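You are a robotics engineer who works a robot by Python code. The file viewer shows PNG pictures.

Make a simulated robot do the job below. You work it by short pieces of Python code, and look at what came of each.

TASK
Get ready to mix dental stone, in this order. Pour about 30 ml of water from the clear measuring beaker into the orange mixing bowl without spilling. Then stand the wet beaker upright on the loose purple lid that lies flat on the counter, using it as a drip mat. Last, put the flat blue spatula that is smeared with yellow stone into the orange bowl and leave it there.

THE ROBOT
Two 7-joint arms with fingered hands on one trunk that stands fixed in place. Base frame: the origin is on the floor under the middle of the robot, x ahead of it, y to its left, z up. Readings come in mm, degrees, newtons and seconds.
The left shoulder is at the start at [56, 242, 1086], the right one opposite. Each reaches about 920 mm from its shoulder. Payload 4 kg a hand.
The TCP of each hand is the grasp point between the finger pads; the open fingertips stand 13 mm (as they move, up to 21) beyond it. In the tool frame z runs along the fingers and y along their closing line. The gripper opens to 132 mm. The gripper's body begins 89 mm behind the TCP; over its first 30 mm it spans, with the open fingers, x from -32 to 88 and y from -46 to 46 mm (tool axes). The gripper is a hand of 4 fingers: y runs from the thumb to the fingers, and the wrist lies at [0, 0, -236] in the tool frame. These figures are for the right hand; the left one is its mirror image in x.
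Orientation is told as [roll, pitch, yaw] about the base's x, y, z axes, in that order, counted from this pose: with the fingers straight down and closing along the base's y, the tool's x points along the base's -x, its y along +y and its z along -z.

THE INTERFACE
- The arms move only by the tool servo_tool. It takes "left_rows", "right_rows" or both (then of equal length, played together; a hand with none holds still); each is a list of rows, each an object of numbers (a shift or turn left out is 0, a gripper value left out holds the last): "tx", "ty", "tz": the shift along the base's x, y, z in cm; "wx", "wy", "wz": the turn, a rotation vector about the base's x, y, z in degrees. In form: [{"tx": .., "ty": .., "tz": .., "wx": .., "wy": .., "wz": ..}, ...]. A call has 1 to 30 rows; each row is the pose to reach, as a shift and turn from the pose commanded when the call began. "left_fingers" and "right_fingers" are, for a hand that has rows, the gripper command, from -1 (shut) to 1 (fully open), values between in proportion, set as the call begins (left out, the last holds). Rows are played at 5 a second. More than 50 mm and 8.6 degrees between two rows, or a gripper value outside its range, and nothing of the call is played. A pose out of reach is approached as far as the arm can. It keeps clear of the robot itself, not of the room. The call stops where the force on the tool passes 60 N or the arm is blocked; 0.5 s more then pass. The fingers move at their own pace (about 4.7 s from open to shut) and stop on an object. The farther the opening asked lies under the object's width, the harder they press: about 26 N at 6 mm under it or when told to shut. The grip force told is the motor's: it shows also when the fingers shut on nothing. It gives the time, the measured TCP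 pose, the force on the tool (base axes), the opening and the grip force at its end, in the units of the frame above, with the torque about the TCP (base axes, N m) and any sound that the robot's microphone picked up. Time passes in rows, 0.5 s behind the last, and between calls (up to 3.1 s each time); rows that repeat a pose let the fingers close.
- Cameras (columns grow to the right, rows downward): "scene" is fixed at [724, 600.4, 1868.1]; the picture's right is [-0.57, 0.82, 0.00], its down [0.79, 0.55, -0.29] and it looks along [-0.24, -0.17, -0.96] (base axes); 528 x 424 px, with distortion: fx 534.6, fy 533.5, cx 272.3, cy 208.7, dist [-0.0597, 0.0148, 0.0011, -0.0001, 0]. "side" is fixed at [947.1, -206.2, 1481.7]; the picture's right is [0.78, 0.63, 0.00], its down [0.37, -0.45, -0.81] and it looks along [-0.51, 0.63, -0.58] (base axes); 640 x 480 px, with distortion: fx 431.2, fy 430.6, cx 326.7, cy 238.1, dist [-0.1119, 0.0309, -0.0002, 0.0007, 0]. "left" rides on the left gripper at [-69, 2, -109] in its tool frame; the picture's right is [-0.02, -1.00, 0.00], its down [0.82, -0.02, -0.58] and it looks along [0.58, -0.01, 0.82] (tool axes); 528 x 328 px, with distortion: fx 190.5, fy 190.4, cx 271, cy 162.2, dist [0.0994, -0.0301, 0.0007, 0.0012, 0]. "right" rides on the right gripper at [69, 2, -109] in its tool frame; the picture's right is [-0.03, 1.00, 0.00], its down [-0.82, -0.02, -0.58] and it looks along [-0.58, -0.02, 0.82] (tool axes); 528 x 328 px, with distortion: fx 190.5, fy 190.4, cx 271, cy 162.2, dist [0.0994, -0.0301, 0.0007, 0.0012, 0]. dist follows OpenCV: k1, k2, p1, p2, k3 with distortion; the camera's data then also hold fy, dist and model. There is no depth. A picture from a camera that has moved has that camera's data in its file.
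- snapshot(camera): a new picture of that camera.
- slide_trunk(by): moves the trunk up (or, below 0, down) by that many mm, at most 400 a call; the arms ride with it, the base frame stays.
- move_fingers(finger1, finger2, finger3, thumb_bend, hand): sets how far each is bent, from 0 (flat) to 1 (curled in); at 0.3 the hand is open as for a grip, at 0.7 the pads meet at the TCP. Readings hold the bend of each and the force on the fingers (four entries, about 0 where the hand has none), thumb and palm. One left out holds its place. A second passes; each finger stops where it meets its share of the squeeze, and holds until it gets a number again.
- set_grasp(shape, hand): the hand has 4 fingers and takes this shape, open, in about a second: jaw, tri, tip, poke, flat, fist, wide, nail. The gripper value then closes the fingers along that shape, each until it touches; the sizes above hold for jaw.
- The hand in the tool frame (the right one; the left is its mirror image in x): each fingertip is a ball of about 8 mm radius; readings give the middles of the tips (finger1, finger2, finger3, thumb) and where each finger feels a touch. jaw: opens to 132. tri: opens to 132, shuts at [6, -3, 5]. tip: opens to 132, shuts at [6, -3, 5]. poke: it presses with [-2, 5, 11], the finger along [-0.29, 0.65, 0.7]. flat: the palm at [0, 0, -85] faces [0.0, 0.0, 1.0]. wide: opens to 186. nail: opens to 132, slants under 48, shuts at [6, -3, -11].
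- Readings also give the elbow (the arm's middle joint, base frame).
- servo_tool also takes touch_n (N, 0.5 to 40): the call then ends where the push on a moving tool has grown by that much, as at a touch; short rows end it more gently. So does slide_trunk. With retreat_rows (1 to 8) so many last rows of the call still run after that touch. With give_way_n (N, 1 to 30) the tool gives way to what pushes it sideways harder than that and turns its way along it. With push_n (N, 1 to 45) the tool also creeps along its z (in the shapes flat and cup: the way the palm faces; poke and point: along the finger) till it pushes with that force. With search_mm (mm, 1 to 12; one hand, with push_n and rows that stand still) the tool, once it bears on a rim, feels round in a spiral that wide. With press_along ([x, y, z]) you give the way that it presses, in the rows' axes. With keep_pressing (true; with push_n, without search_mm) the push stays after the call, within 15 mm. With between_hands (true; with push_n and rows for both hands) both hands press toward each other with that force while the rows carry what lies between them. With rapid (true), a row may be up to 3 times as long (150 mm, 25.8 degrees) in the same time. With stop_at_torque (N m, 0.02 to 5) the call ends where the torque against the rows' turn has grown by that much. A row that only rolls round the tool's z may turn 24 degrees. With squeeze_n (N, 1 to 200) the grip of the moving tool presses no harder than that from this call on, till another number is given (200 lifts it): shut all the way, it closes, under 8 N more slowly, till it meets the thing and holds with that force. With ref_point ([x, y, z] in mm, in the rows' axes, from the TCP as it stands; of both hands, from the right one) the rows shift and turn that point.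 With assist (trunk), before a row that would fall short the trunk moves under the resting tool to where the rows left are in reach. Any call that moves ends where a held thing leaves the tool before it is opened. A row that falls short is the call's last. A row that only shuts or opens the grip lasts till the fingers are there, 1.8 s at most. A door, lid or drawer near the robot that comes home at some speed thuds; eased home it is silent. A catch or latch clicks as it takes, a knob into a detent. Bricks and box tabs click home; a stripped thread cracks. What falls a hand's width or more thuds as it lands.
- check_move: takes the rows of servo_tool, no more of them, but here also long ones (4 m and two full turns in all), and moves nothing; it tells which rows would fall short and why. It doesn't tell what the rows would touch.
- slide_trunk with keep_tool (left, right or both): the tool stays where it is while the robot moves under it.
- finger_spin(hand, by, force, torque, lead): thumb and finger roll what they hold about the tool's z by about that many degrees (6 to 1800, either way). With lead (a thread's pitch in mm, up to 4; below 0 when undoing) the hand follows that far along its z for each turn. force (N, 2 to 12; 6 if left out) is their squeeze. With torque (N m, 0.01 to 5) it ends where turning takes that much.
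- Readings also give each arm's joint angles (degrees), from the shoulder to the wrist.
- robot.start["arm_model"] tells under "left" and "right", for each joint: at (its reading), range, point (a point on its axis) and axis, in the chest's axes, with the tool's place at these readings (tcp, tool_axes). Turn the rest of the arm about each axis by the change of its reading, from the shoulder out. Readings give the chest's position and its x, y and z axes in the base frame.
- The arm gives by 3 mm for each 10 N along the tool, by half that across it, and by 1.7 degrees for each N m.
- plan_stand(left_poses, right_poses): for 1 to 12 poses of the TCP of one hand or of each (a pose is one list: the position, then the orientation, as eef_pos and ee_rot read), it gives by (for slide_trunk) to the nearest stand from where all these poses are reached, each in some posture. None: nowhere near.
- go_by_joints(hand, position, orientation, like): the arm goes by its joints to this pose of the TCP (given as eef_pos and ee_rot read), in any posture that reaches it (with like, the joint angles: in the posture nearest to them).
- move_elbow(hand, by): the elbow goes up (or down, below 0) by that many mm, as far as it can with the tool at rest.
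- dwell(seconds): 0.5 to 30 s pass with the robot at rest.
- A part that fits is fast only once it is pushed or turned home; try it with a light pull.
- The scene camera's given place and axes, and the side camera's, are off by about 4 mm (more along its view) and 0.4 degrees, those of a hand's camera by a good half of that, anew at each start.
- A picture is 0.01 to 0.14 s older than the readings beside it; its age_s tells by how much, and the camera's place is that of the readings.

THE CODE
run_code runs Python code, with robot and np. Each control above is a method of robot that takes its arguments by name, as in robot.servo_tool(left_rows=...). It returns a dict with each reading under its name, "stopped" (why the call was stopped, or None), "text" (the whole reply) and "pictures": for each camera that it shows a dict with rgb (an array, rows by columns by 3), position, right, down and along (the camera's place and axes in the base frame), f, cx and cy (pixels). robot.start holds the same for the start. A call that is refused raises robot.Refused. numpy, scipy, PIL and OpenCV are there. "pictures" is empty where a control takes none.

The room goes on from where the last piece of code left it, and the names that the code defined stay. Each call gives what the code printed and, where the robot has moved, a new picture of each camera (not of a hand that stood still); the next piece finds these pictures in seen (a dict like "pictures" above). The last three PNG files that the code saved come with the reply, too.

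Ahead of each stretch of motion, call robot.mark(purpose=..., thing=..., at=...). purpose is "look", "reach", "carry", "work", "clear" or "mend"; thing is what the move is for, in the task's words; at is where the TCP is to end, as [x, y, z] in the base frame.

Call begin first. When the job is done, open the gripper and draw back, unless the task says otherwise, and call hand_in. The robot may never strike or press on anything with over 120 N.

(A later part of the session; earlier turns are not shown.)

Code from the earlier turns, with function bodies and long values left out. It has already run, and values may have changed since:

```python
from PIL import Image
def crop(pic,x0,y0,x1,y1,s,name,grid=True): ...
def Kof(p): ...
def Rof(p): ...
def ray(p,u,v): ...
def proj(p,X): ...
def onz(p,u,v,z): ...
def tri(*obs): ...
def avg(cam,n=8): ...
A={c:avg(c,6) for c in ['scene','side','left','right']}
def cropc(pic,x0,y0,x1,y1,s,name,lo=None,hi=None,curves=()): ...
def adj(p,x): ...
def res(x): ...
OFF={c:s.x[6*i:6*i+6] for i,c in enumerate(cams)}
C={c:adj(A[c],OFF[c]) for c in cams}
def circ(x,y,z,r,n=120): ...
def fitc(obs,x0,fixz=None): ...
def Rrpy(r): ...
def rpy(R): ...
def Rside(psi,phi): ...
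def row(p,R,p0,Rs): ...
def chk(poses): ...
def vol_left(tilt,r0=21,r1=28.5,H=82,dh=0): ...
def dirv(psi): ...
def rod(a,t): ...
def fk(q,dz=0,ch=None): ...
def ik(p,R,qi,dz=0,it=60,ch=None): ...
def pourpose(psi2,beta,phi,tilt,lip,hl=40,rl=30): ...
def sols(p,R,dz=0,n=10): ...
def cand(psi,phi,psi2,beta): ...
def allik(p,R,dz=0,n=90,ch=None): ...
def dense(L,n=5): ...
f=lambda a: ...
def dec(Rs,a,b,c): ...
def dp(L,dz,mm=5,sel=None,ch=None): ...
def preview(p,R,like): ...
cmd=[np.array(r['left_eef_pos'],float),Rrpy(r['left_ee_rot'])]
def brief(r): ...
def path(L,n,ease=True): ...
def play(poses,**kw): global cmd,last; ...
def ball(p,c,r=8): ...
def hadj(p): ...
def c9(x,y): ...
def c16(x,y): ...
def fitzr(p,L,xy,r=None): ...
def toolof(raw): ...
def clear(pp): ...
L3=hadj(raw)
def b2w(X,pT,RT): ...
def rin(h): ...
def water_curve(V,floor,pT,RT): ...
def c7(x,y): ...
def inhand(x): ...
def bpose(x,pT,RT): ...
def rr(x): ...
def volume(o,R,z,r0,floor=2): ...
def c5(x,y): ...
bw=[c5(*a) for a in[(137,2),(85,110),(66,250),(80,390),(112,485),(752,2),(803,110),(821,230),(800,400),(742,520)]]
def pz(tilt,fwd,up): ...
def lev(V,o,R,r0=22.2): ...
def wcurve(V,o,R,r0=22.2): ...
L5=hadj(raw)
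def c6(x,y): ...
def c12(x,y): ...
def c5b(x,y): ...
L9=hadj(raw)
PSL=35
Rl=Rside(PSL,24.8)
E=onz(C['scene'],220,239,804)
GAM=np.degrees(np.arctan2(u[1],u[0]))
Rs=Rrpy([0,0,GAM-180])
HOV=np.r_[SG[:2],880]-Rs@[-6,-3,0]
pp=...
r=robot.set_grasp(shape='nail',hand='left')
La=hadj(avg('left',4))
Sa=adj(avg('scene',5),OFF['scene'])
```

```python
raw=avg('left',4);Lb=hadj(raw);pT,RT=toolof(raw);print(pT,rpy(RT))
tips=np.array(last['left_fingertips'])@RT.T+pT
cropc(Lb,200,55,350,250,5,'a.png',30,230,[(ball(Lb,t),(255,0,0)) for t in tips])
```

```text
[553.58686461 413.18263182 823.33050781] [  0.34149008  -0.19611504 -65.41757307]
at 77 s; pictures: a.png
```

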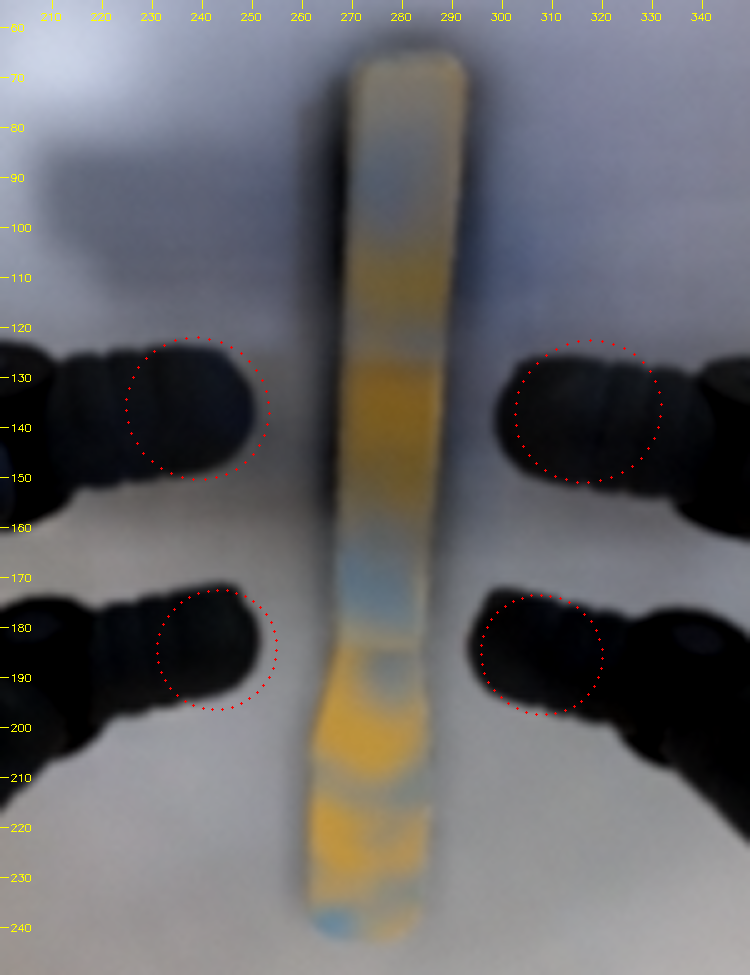

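```python
def hadj(p):
    q=dict(p); q['position']=np.array(p['position'])-1.2*np.array(p['right'])-0.5*np.array(p['down']); return q
Lb=hadj(raw);print(onz(Lb,282,65,805),onz(Lb,275.5,183.5,805))
SG=np.r_[(E+dirv(GAM)*34)[:2],801]
robot.mark(purpose='reach',thing='flat blue spatula',at=[float(SG[0]),float(SG[1]),795.])
pp=[(np.r_[cmd[0][:2]+(SG[:2]-cmd[0][:2])*a,z],Rs) for a,z in((.2,819),(.45,816),(.7,813),(.9,809),(1,805),(1,802),(1,799.5),(1,797.5),(1,795.5),(1,793.5),(1,791.5),(1,789.5),(1,787.5))]
play(pp,touch_n=3);
```

```text
[571.5673697 366.0425563 805.       ] [532.97062582 450.68075685 805.        ]
stopped stopped in row 11 (left hand): the force on the tool changed by as much as was asked; the commanded pose now lies on the row's line, as far along as the tool got
t 79.4
left_eef_pos [558.1, 396.0, 797.1]
left_ee_rot [0.2, -0.3, -65.2]
left_ft_force [0.1, 0.1, 1.1]
left_wrist_torque [0.06, 0.01, -0.04]
left_width 28.3
left_gripper_force 0.1
left_finger forces [0.0, 0.6, 0.8, 0.1, 0.1, 0.1]
left_fingertips [[-18.0, 22.0, -10.5], [18.0, 21.9, -11.2], [17.5, -21.9, -11.5], [-18.5, -21.1, -10.8]]
left_joint angles [91.2, 47.5, -122.1, 74.4, -81.2, 57.6, -130.6]
left_elbow [289.8, 486.9, 1207.3]
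chest position [12.7, -0.2, 1226.7]
>> left_touch: [-, [21.3, 17.7, -2.4], [20.2, -18.2, -2.7], -]
>> left joints allow a turn about the tool's z of: [40.0, -300.0]
>> stopped in row 11 (left hand): the force on the tool changed by as much as was asked; the commanded pose now lies on the row's line, as far along as the tool got
cmd [558.1 396.  797.1] [  0.2  -0.3 -65.2]
at 79 s; pictures: scene, left, side
```

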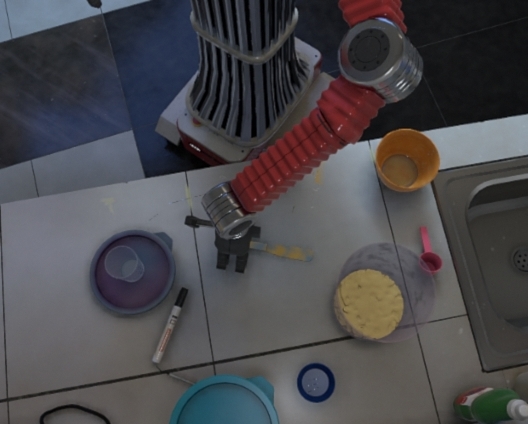

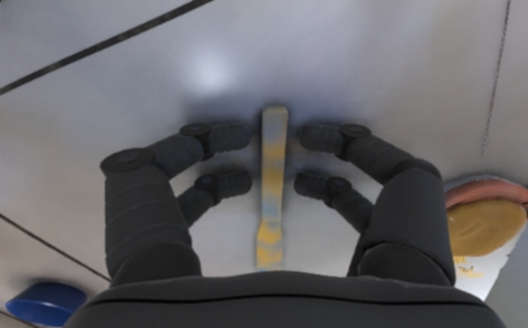

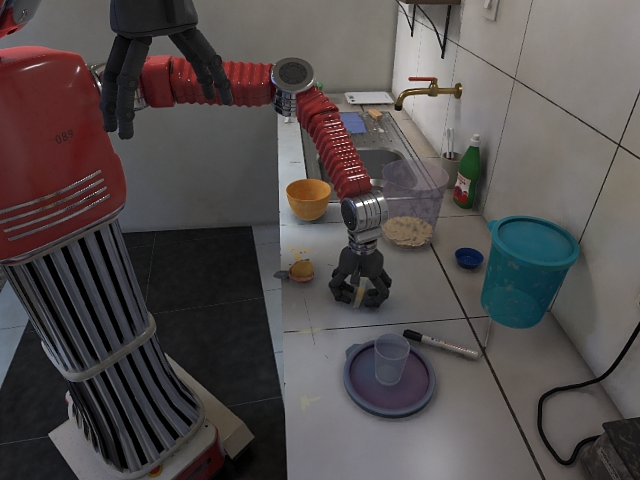

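```python
play([tuple(cmd)]*8,left_fingers=-1,squeeze_n=6,push_n=3);
cmd=[np.array(last['left_eef_pos'],float),Rrpy(last['left_ee_rot'])]
```

```text
stopped None
t 82.1
left_eef_pos [558.3, 396.4, 797.3]
left_ee_rot [0.2, -0.2, -65.2]
left_ft_force [0.7, 1.3, 1.8]
left_wrist_torque [0.02, -0.01, 0.02]
left_width 11.9
left_gripper_force 5.8
left_finger forces [4.3, 5.6, 6.9, 0.0, 3.7, 0.0]
left_fingertips [[-18.7, 11.4, -10.8], [18.2, 12.7, -10.7], [18.1, -13.1, -10.9], [-17.4, -14.2, -10.5]]
left_joint angles [91.1, 47.4, -122.1, 74.4, -81.3, 57.6, -130.6]
left_elbow [290.0, 483.5, 1204.5]
chest position [12.7, -0.2, 1226.7]
>> left_mean force: [0.25, 0.2, 3.14]
>> left_touch: [[-18.4, 6.3, -10.9], [18.5, 8.0, -9.9], [18.0, -9.0, -10.3], [-18.2, -8.9, -10.6]]
>> left joints allow a turn about the tool's z of: [40.0, -300.0]
cmd [558.1 396.  797.1] [  0.2  -0.3 -65.2]
at 82 s; pictures: scene, left, side
```

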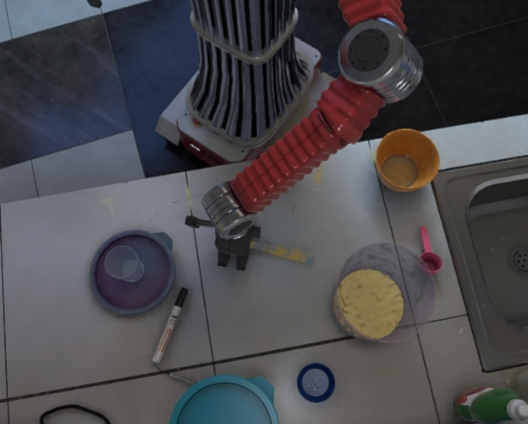

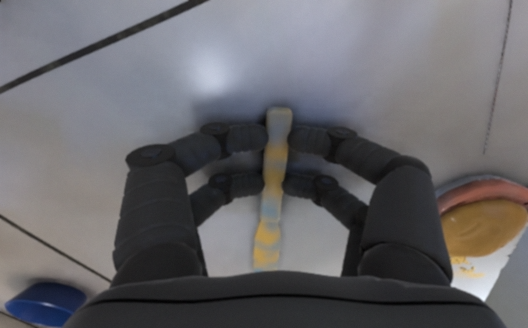

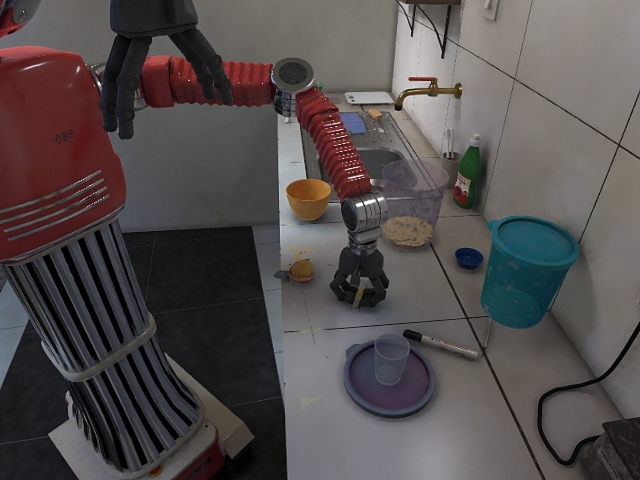

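```python
robot.mark(purpose='carry',thing='flat blue spatula into the orange bowl',at=[310.,530.,912.])
p0=cmd[0].copy()
play([(p0+[0,0,z],cmd[1]) for z in (6,14,22,31,41,50,56)]);
```

```text
stopped None
t 83.9
left_eef_pos [559.1, 395.9, 851.2]
left_ee_rot [0.2, -0.3, -65.2]
left_ft_force [0.4, 0.4, -0.2]
left_wrist_torque [-0.01, -0.03, 0.04]
left_width 11.7
left_gripper_force 6.2
left_finger forces [3.9, 4.8, 5.1, 0.0, 3.6, 0.0]
left_fingertips [[-18.7, 11.4, -10.8], [18.2, 12.7, -10.7], [17.9, -13.5, -10.7], [-17.4, -14.2, -10.5]]
left_joint angles [96.9, 50.4, -120.7, 79.2, -81.6, 63.3, -129.2]
left_elbow [279.7, 500.2, 1232.1]
chest position [12.9, -0.1, 1226.7]
>> left_touch: [[-17.3, 4.6, -10.6], [19.3, 7.5, -10.6], [18.1, -8.4, -10.5], [-18.4, -8.6, -10.4]]
>> left joints allow a turn about the tool's z of: [40.0, -300.0]
cmd [558.3 396.4 853.3] [  0.2  -0.2 -65.2]
at 84 s; pictures: scene, left, side
```

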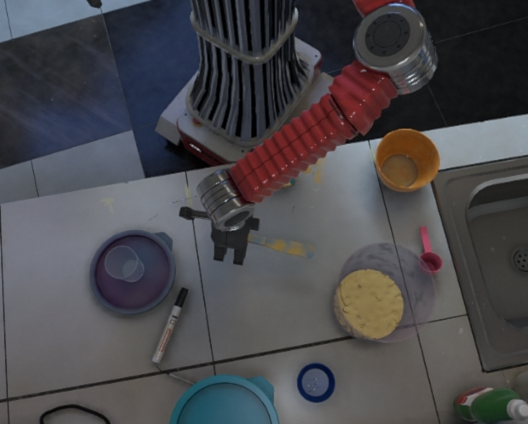

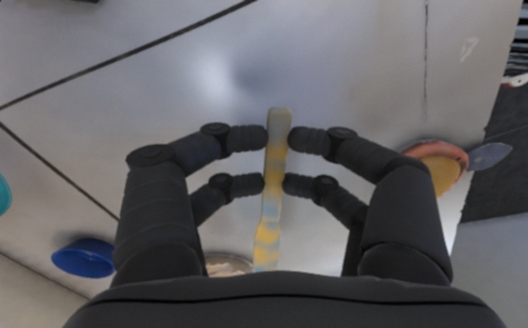

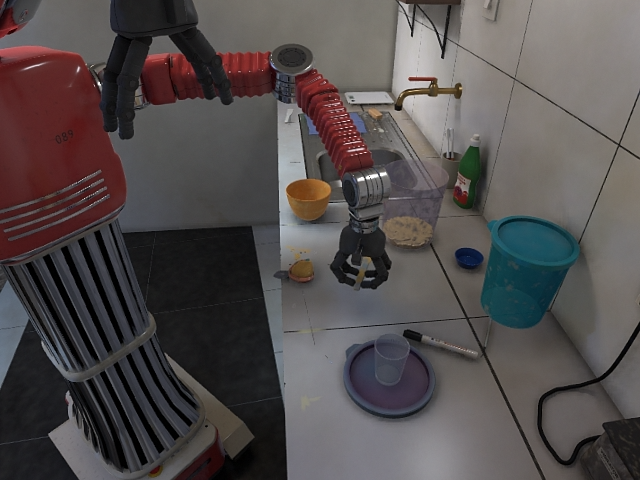

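```python
raw=avg('left',3);Lc=hadj(raw);pT,RT=toolof(raw)
Sc=adj(avg('scene',4),OFF['scene']);Dc=adj(avg('side',4),OFF['side'])
cropc(Sc,235,220,325,270,11,'a.png',40,180)
cropc(Dc,335,225,400,300,12,'b.png',20,180)
cropc(Lc,220,95,330,280,5,'c.png',30,230)
def re(p):
    q=dict(p);q['position']=p['position']+1.6*np.array(p['right']);return q
def c4(x,y): return (150+x/4-.5,y/4-.5)
b9=[c4(*a) for a in[(207,280),(225,160),(280,62),(360,3),(612,3),(690,70),(742,170),(761,280),(745,390),(235,410)]]
b5=[c5b(*a) for a in[(125,2),(60,120),(33,280),(60,450),(128,578),(818,2),(885,120),(914,265),(885,440),(800,580)]]
print(fitc([(re(L9),b9),(re(L5),b5),(re(L3),bw)],[237,591,883,63]))
def c8(x,y): return (350+x/8-.5,105+y/8-.5)
bs=[c8(*a) for a in[(206,420),(440,186),(720,450),(480,665),(280,245),(630,252),(660,605),(290,595)]]
for z in (880,883,886): print(fitc([(Sa,bs)],[237,591,z,63],z))
ps=[c8(*a) for a in[(251,510),(395,392),(546,535),(290,432),(500,436),(510,620)]]
for z in (808,813,818): print(fitc([(Sa,ps)],[237,591,z,40],z))
```

```text
(array([241.8, 585.4, 889.1,  61.2]), np.float64(0.61))
(array([235.5, 590.7, 880. ,  65. ]), np.float64(0.59))
(array([237. , 590.8, 883. ,  64.8]), np.float64(0.59))
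(array([238.5, 590.8, 886. ,  64.6]), np.float64(0.59))
(array([235.7, 590.6, 808. ,  38.8]), np.float64(0.41))
(array([238. , 590.6, 813. ,  38.6]), np.float64(0.41))
(array([240.3, 590.7, 818. ,  38.4]), np.float64(0.41))
at 84 s; pictures: a.png, b.png, c.png
```

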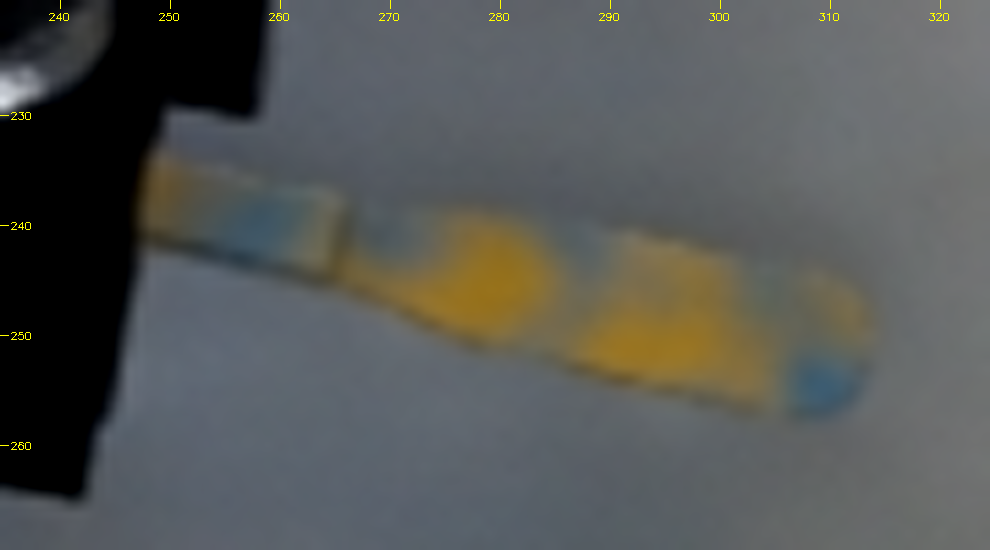

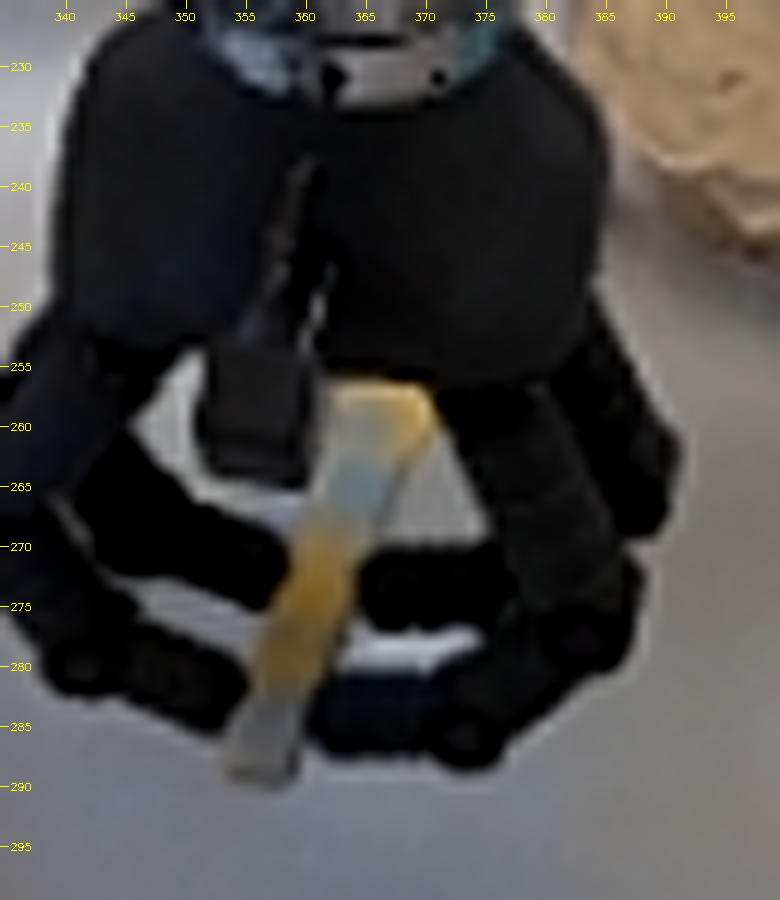

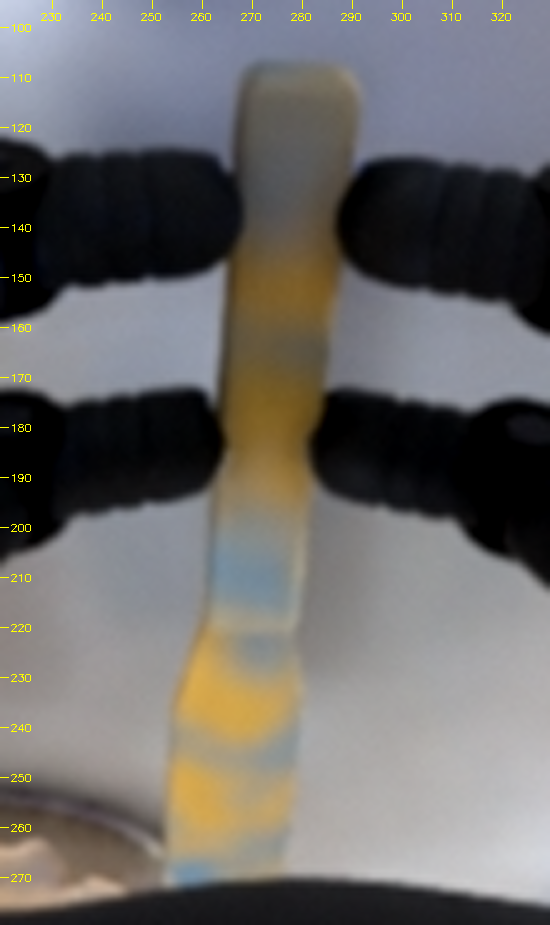

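```python
tp=onz(Sc,313.6,251.3,pT[2]+4.5);TIPt=RT.T@(tp-pT);print(TIPt, RT.T@(tri((Sc,309,254),(Lc,257.5,269.5))[0]-pT),RT.T@(tri((Sc,265.8,241.5),(Lc,270,221))[0]-pT))
BOWL=np.array([240,587,886.]);G2_=155
def sp(fwd,z,slope,g=None):
    g=G2_ if g is None else g
    R=Rrpy([0,-slope,g-180+1.5]);return np.r_[(BOWL+dirv(g)*fwd)[:2],z]-R@TIPt,R
pp=path([(np.array([505,425,945.]),Rrpy([0,-16,-48])),sp(-40,935,40),sp(12,905,45)],20)
print([f(p+R@TIPt) for p,R in pp])
print([round(np.linalg.norm((p+R@TIPt)[:2]-[514,683])-83-13) for p,R in pp])
fin=sp(25,806,45);print(fin[0])
c_=chk(pp+[fin]);print(c_['text'])
robot.mark(purpose='carry',thing='flat blue spatula into the orange bowl',at=fin[0].tolist())
if 'every row' in c_['text']: play(pp)
```

```text
[156.79011484   4.08534003  -5.42544108] [148.74428415  11.50476004  -2.29236014] [62.62166197  1.18921508 -6.01304287]
[[494, 540, 860], [487, 540, 864], [477, 540, 871], [463, 540, 879], [447, 540, 888], [430, 540, 897], [413, 541, 904], [396, 541, 911], [379, 542, 917], [361, 544, 924], [345, 546, 930], [328, 549, 935], [313, 553, 938], [298, 559, 939], [283, 566, 937], [268, 575, 931], [253, 582, 922], [240, 587, 913], [232, 591, 907], [229, 592, 905]]
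[48, 49, 52, 56, 62, 69, 78, 88, 99, 111, 122, 133, 143, 153, 163, 173, 184, 194, 201, 203]
[320.90348143 548.08095291 913.03098725]
every row is in reach
left fingertips at the last pose, as now bent (base frame): [[329.0, 556.0, 932.0], [307.0, 569.0, 907.0], [296.0, 544.0, 907.0], [319.0, 533.0, 932.0]]
stopped None
t 88.3
left_eef_pos [332.8, 544.7, 1010.8]
left_ee_rot [0.0, -45.1, -23.5]
left_ft_force [0.6, -0.2, -0.1]
left_wrist_torque [0.0, -0.01, 0.01]
left_width 11.7
left_gripper_force 5.9
left_finger forces [4.0, 5.2, 5.8, 0.0, 3.4, 0.1]
left_fingertips [[-18.7, 11.4, -10.8], [18.2, 12.7, -10.7], [18.0, -12.9, -11.3], [-17.4, -14.2, -10.5]]
left_joint angles [119.1, 128.0, -109.0, 119.2, -78.7, 61.3, -124.9]
left_elbow [-138.7, 537.9, 1133.0]
chest position [12.7, 0.3, 1227.6]
>> left_touch: [[-17.7, 4.6, -11.1], [19.4, 7.5, -11.4], [18.3, -7.8, -10.5], [-17.8, -9.3, -10.8]]
>> left joints allow a turn about the tool's z of: [40.0, -360.0]
cmd [ 332.7  542.6 1012. ] [ -0.  -45.  -23.5]
at 88 s; pictures: scene, left, side
```

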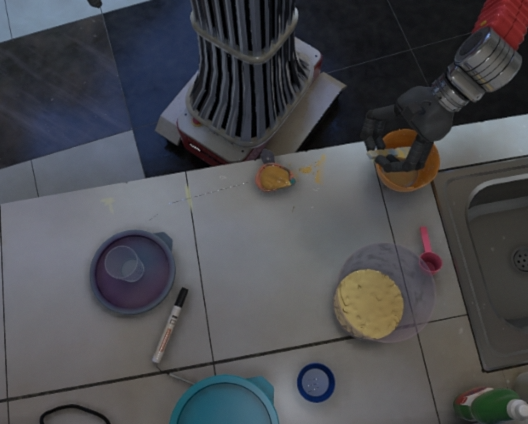

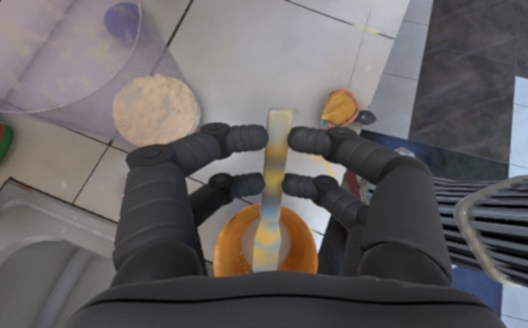

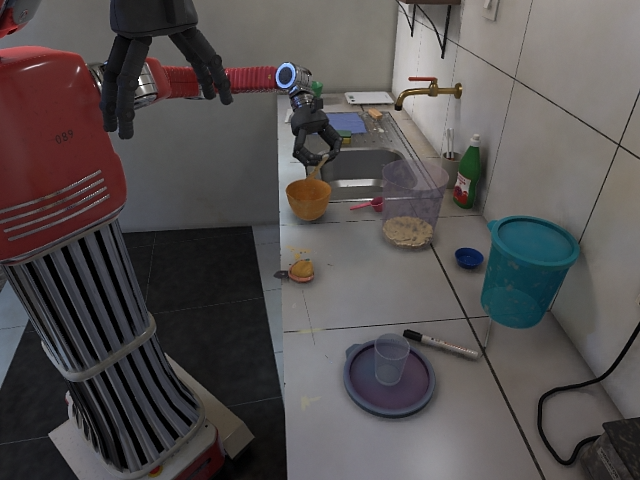

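```python
raw=avg('left',4);Ld=hadj(raw);pT,RT=toolof(raw)
De=adj(avg('side',4),OFF['side'])
cropc(Ld,200,180,335,285,8,'a.png',20,220,[(circ(*BOWL,63),(0,255,255)),(circ(240,587,813,38.5),(0,255,0))])
cropc(De,280,130,350,226,10,'b.png',20,190,[(circ(*BOWL,63),(0,255,255)),(np.array([pT+RT@TIPt]),(255,0,0))])
```

```text
at 88 s; pictures: a.png, b.png
```

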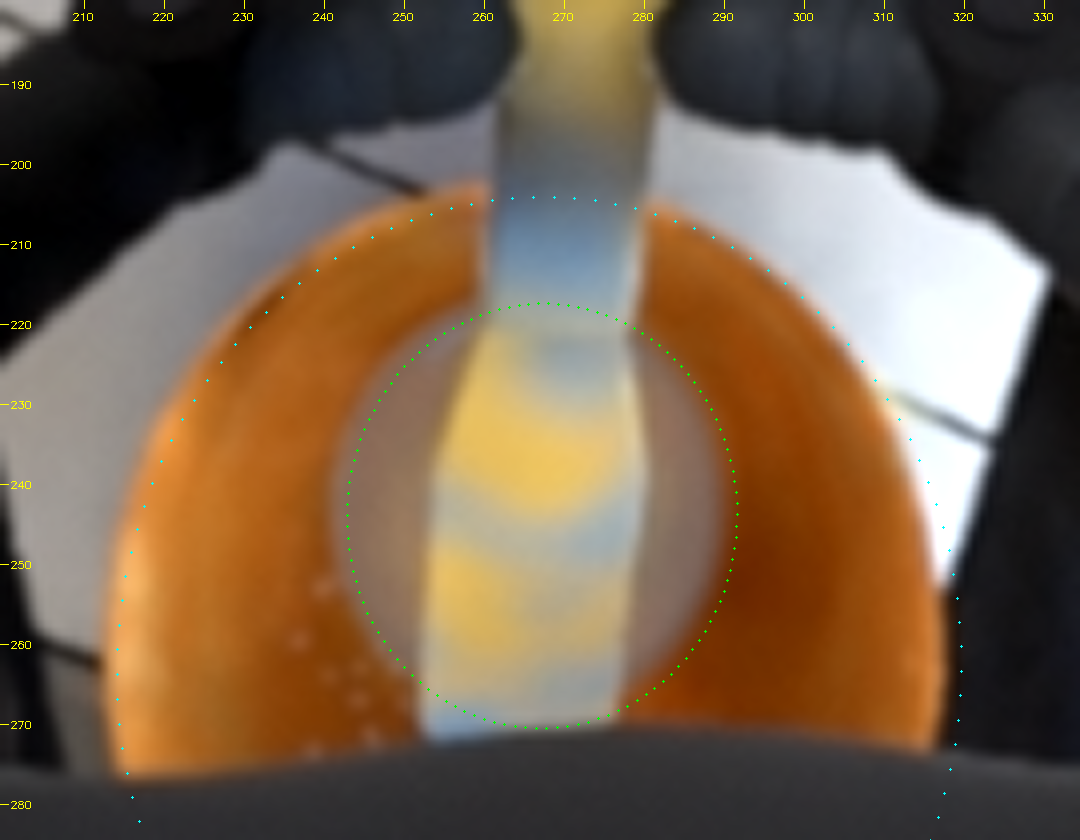

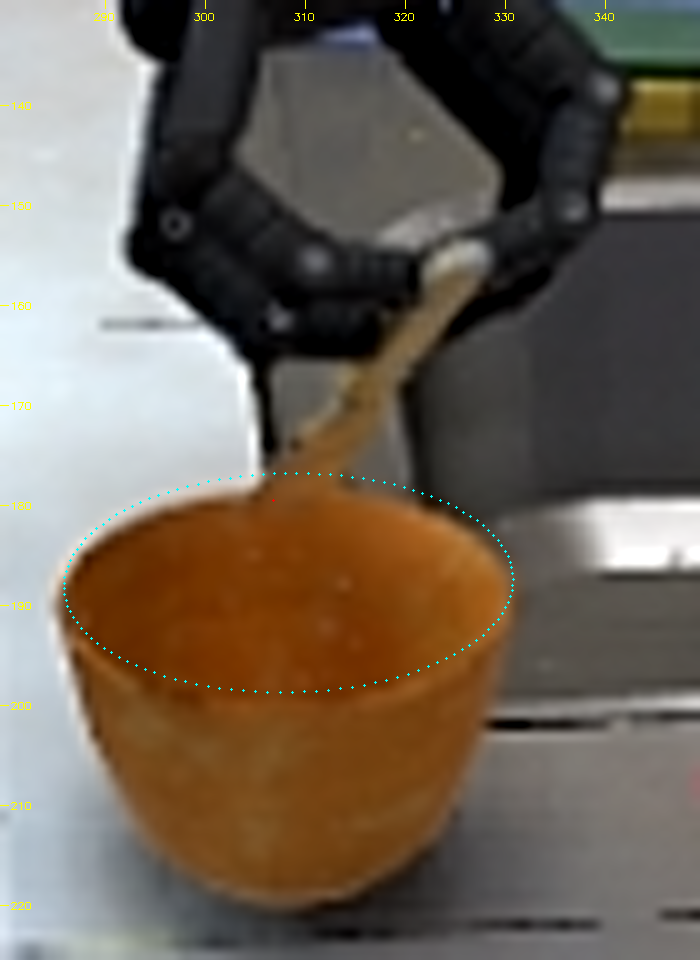

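```python
BOWL=np.array([241.7,588.3,886.])
play(path([sp(26,818,44.5)],9))
play([sp(26+.15*i,818-1.5*i,44.5) for i in range(1,10)],touch_n=1.3);
```

```text
stopped None
t 90.5
left_eef_pos [322.8, 551.2, 922.2]
left_ee_rot [0.4, -44.5, -23.6]
left_ft_force [1.0, 0.7, 0.5]
left_wrist_torque [0.0, -0.01, 0.01]
left_width 11.7
left_gripper_force 6.0
left_finger forces [4.1, 5.3, 5.8, 0.1, 3.5, 0.0]
left_fingertips [[-18.7, 11.4, -10.8], [18.2, 12.7, -10.7], [18.0, -12.9, -11.3], [-17.4, -14.2, -10.5]]
left_joint angles [120.8, 130.5, -122.8, 114.5, -81.4, 52.7, -134.5]
left_elbow [-141.6, 530.3, 1112.6]
chest position [12.6, 0.3, 1227.9]
>> left_touch: [[-18.1, 5.2, -11.1], [19.4, 7.1, -10.2], [18.3, -8.2, -11.1], [-19.2, -8.8, -10.7]]
>> left joints allow a turn about the tool's z of: [30.0, -360.0]
cmd [322.5 549.4 924. ] [ -0.  -44.5 -23.5]
stopped None
t 93.0
left_eef_pos [321.6, 549.5, 909.3]
left_ee_rot [0.3, -44.6, -23.6]
left_ft_force [0.1, 0.1, 0.3]
left_wrist_torque [0.01, -0.02, 0.0]
left_width 11.7
left_gripper_force 5.9
left_finger forces [4.0, 5.3, 6.0, 0.0, 3.4, 0.1]
left_fingertips [[-18.7, 11.4, -10.8], [18.2, 12.7, -10.7], [18.0, -12.9, -11.3], [-17.4, -14.2, -10.5]]
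left_joint angles [120.9, 130.7, -124.8, 113.9, -81.6, 51.1, -135.7]
left_elbow [-145.4, 525.3, 1110.6]
chest position [12.7, 0.3, 1227.9]
>> left_touch: [[-18.2, 5.7, -10.7], [19.1, 6.8, -10.8], [18.1, -7.8, -11.5], [-18.2, -9.0, -11.5]]
>> left joints allow a turn about the tool's z of: [30.0, -360.0]
cmd [321.3 550.  910.5] [ -0.  -44.5 -23.5]
at 93 s; pictures: scene, left, side
```

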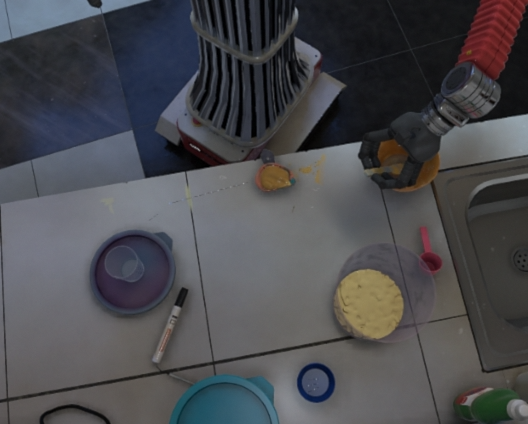

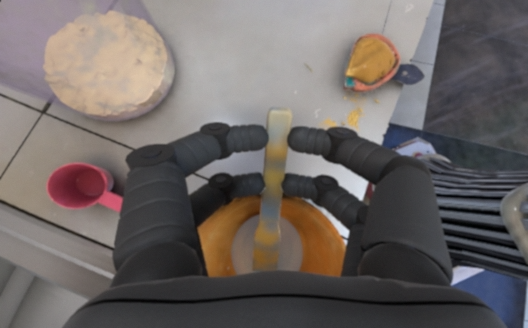

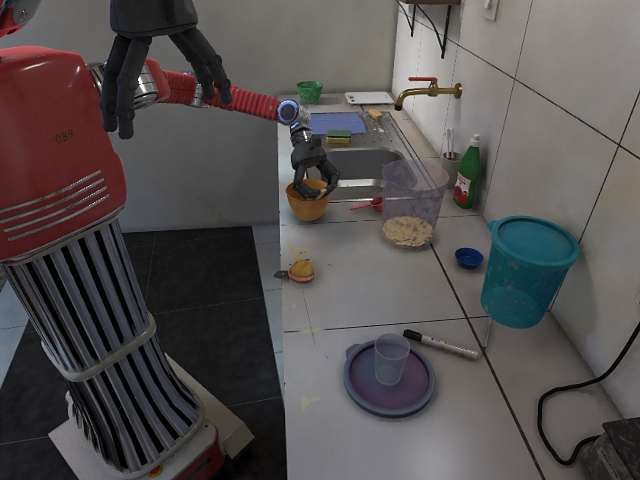

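```python
raw=avg('left',4);Le=hadj(raw);pT,RT=toolof(raw);print(pT+RT@TIPt)
De=adj(avg('side',4),OFF['side'])
cropc(Le,190,100,355,285,5,'a.png',20,220,[(circ(*BOWL,63),(0,255,255)),(circ(*BOWL[:2],813,38.5),(0,255,0))])
cropc(De,280,145,350,226,12,'b.png',10,170)
cropc(Ld,190,100,355,285,5,'c.png',20,220)
```

```text
[216.08610426 598.82465967 802.76195086]
at 93 s; pictures: a.png, b.png, c.png
```

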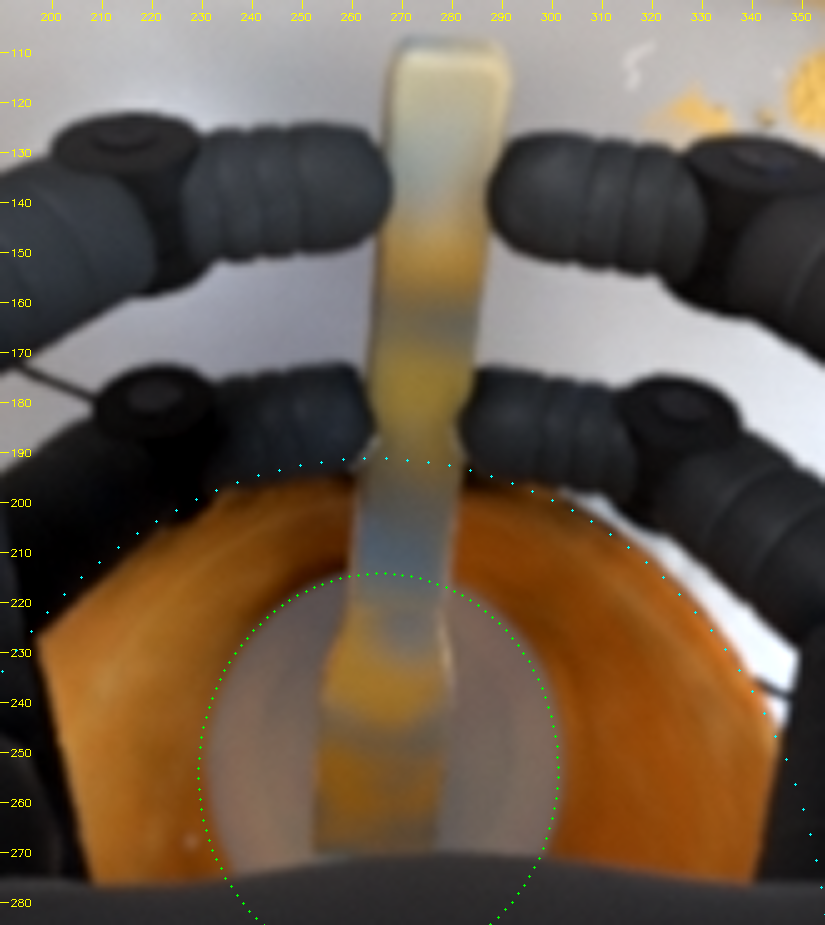

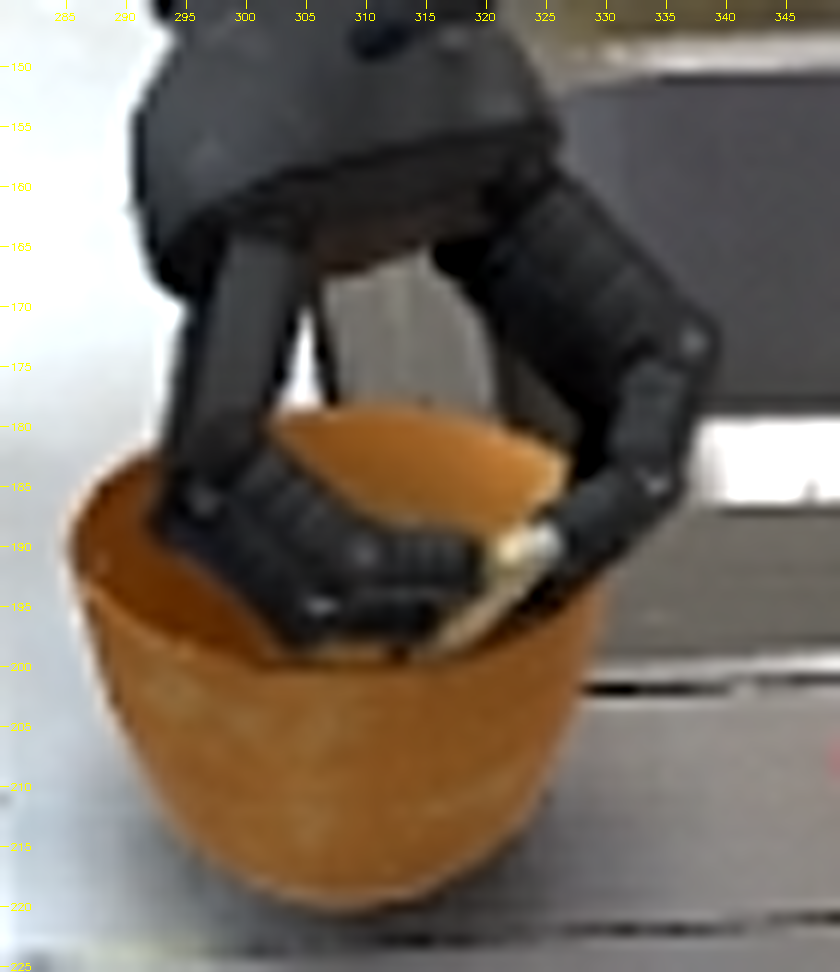

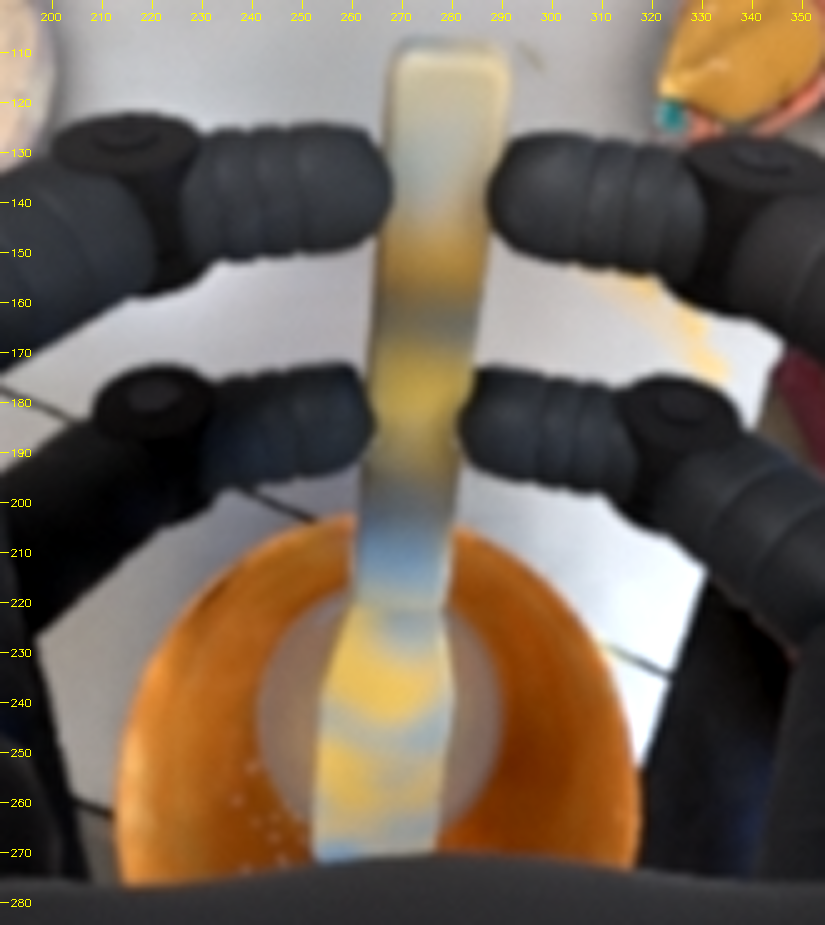

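```python
bd=[(200+x/8-.5,180+y/8-.5) for x,y in[(103,640),(130,480),(220,320),(340,225),(470,180),(680,212),(810,305),(900,440),(945,630)]]
be=[(190+x/5-.5,100+y/5-.5) for x,y in[(575,493),(660,550),(745,655),(777,728)]]
bf=fitc([(Ld,bd),(Le,be)],[241,588,884,63]);print(bf)
rimpt=bf[0][:3]-dirv(G2_)*(bf[0][3]-2.5);rt=RT.T@(rimpt-pT);gap=rt[2]+5.0;print(rt,gap)
da=float(np.clip(np.degrees((gap-1)/120),0,2));print(da)
if da>.4: play(path([sp(27.6,804.5,44.5-da)],3),touch_n=1.0)
robot.mark(purpose='clear',thing='flat blue spatula',at=(cmd[0]+[-20,10,150]).tolist())
play([tuple(cmd)],left_fingers=38/66-1);
```

```text
(array([247.4, 586.7, 898.3,  59.7]), np.float64(0.37))
[25.10539024  4.14433043 -9.77614052] -4.776140515475053
0.0
stopped None
t 94.6
left_eef_pos [321.3, 549.5, 909.6]
left_ee_rot [0.4, -44.6, -23.6]
left_ft_force [-0.3, 0.4, -0.2]
left_wrist_torque [-0.01, 0.01, 0.0]
left_width 36.7
left_gripper_force 0.0
left_finger forces [0.0, 0.0, 0.0, 0.1, 0.1, 0.0]
left_fingertips [[-17.9, 26.7, -10.4], [18.5, 27.3, -10.5], [18.0, -26.8, -10.9], [-18.2, -27.1, -11.2]]
left_joint angles [120.9, 130.8, -124.7, 113.9, -81.6, 51.1, -135.7]
left_elbow [-145.4, 525.3, 1110.6]
chest position [12.6, 0.3, 1227.9]
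>> left_mean force: [-0.09, 0.0, -0.03]
>> left joints allow a turn about the tool's z of: [30.0, -360.0]
cmd [321.3 550.  910.5] [ -0.  -44.5 -23.5]
at 95 s; pictures: scene, left, side
```

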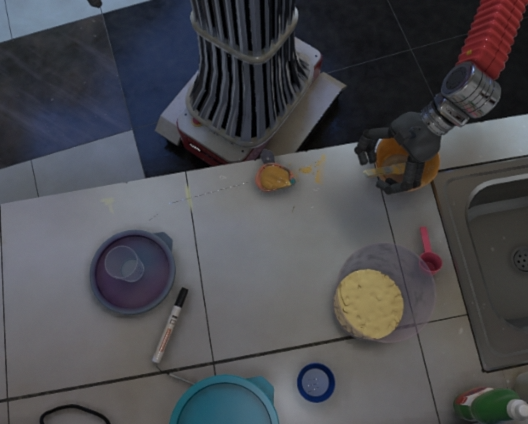

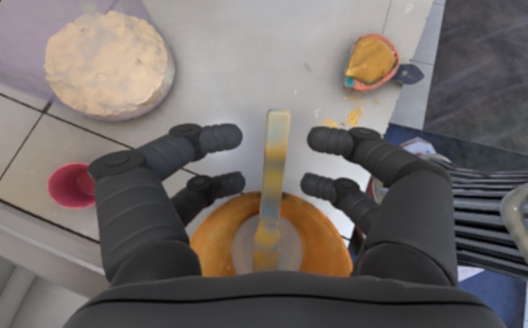

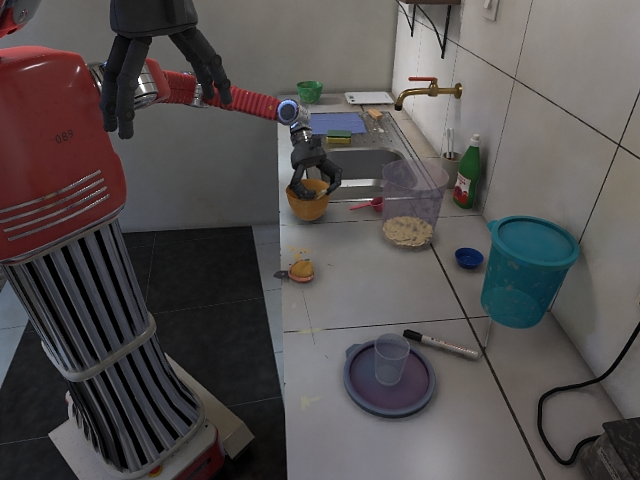

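```python
END=np.array([330,520,1130.])
pp=path([(cmd[0]+dirv(G2_)*8+[0,0,45],cmd[1]),(END,Rrpy([0,-32,-23.5]))],13)
c_=chk(pp);print(c_['text'])
robot.mark(purpose='clear',thing='flat blue spatula',at=END.tolist())
if 'every row' in c_['text']: play(pp,left_fingers=1)
robot.dwell(seconds=2)
Sf=avg('scene',4);Df=avg('side',4)
cropc(Sf,330,100,480,230,7,'a.png',10,200)
cropc(Df,270,160,500,430,4,'b.png',10,190)
Image.fromarray(np.hstack([A['scene']['rgb'],Sf['rgb']])).resize((1584,636)).save('c.png')
```

```text
every row is in reach
left fingertips at the last pose, as now bent (base frame): [[350.0, 541.0, 1147.0], [321.0, 553.0, 1129.0], [300.0, 504.0, 1129.0], [328.0, 492.0, 1148.0]]
stopped None
t 97.6
left_eef_pos [330.3, 520.5, 1130.3]
left_ee_rot [0.1, -31.7, -23.5]
left_ft_force [0.3, 0.0, 0.5]
left_wrist_torque [-0.03, -0.01, -0.01]
left_width 131.7
left_gripper_force 0.0
left_finger forces [0.0, 0.1, 0.1, 0.0, 0.0, 0.0]
left_fingertips [[-17.7, 74.1, 5.7], [17.5, 73.8, 5.7], [17.8, -75.3, 5.2], [-19.0, -74.0, 5.2]]
left_joint angles [113.3, 114.4, -84.2, 121.1, -76.1, 84.7, -104.4]
left_elbow [-81.4, 577.5, 1190.4]
chest position [13.3, -0.2, 1228.0]
>> left joints allow a turn about the tool's z of: [70.0, -280.0]
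cmd [ 330.  520. 1130.] [  0.  -32.  -23.5]
at 100 s; pictures: scene, left, side, a.png, b.png, c.png
```

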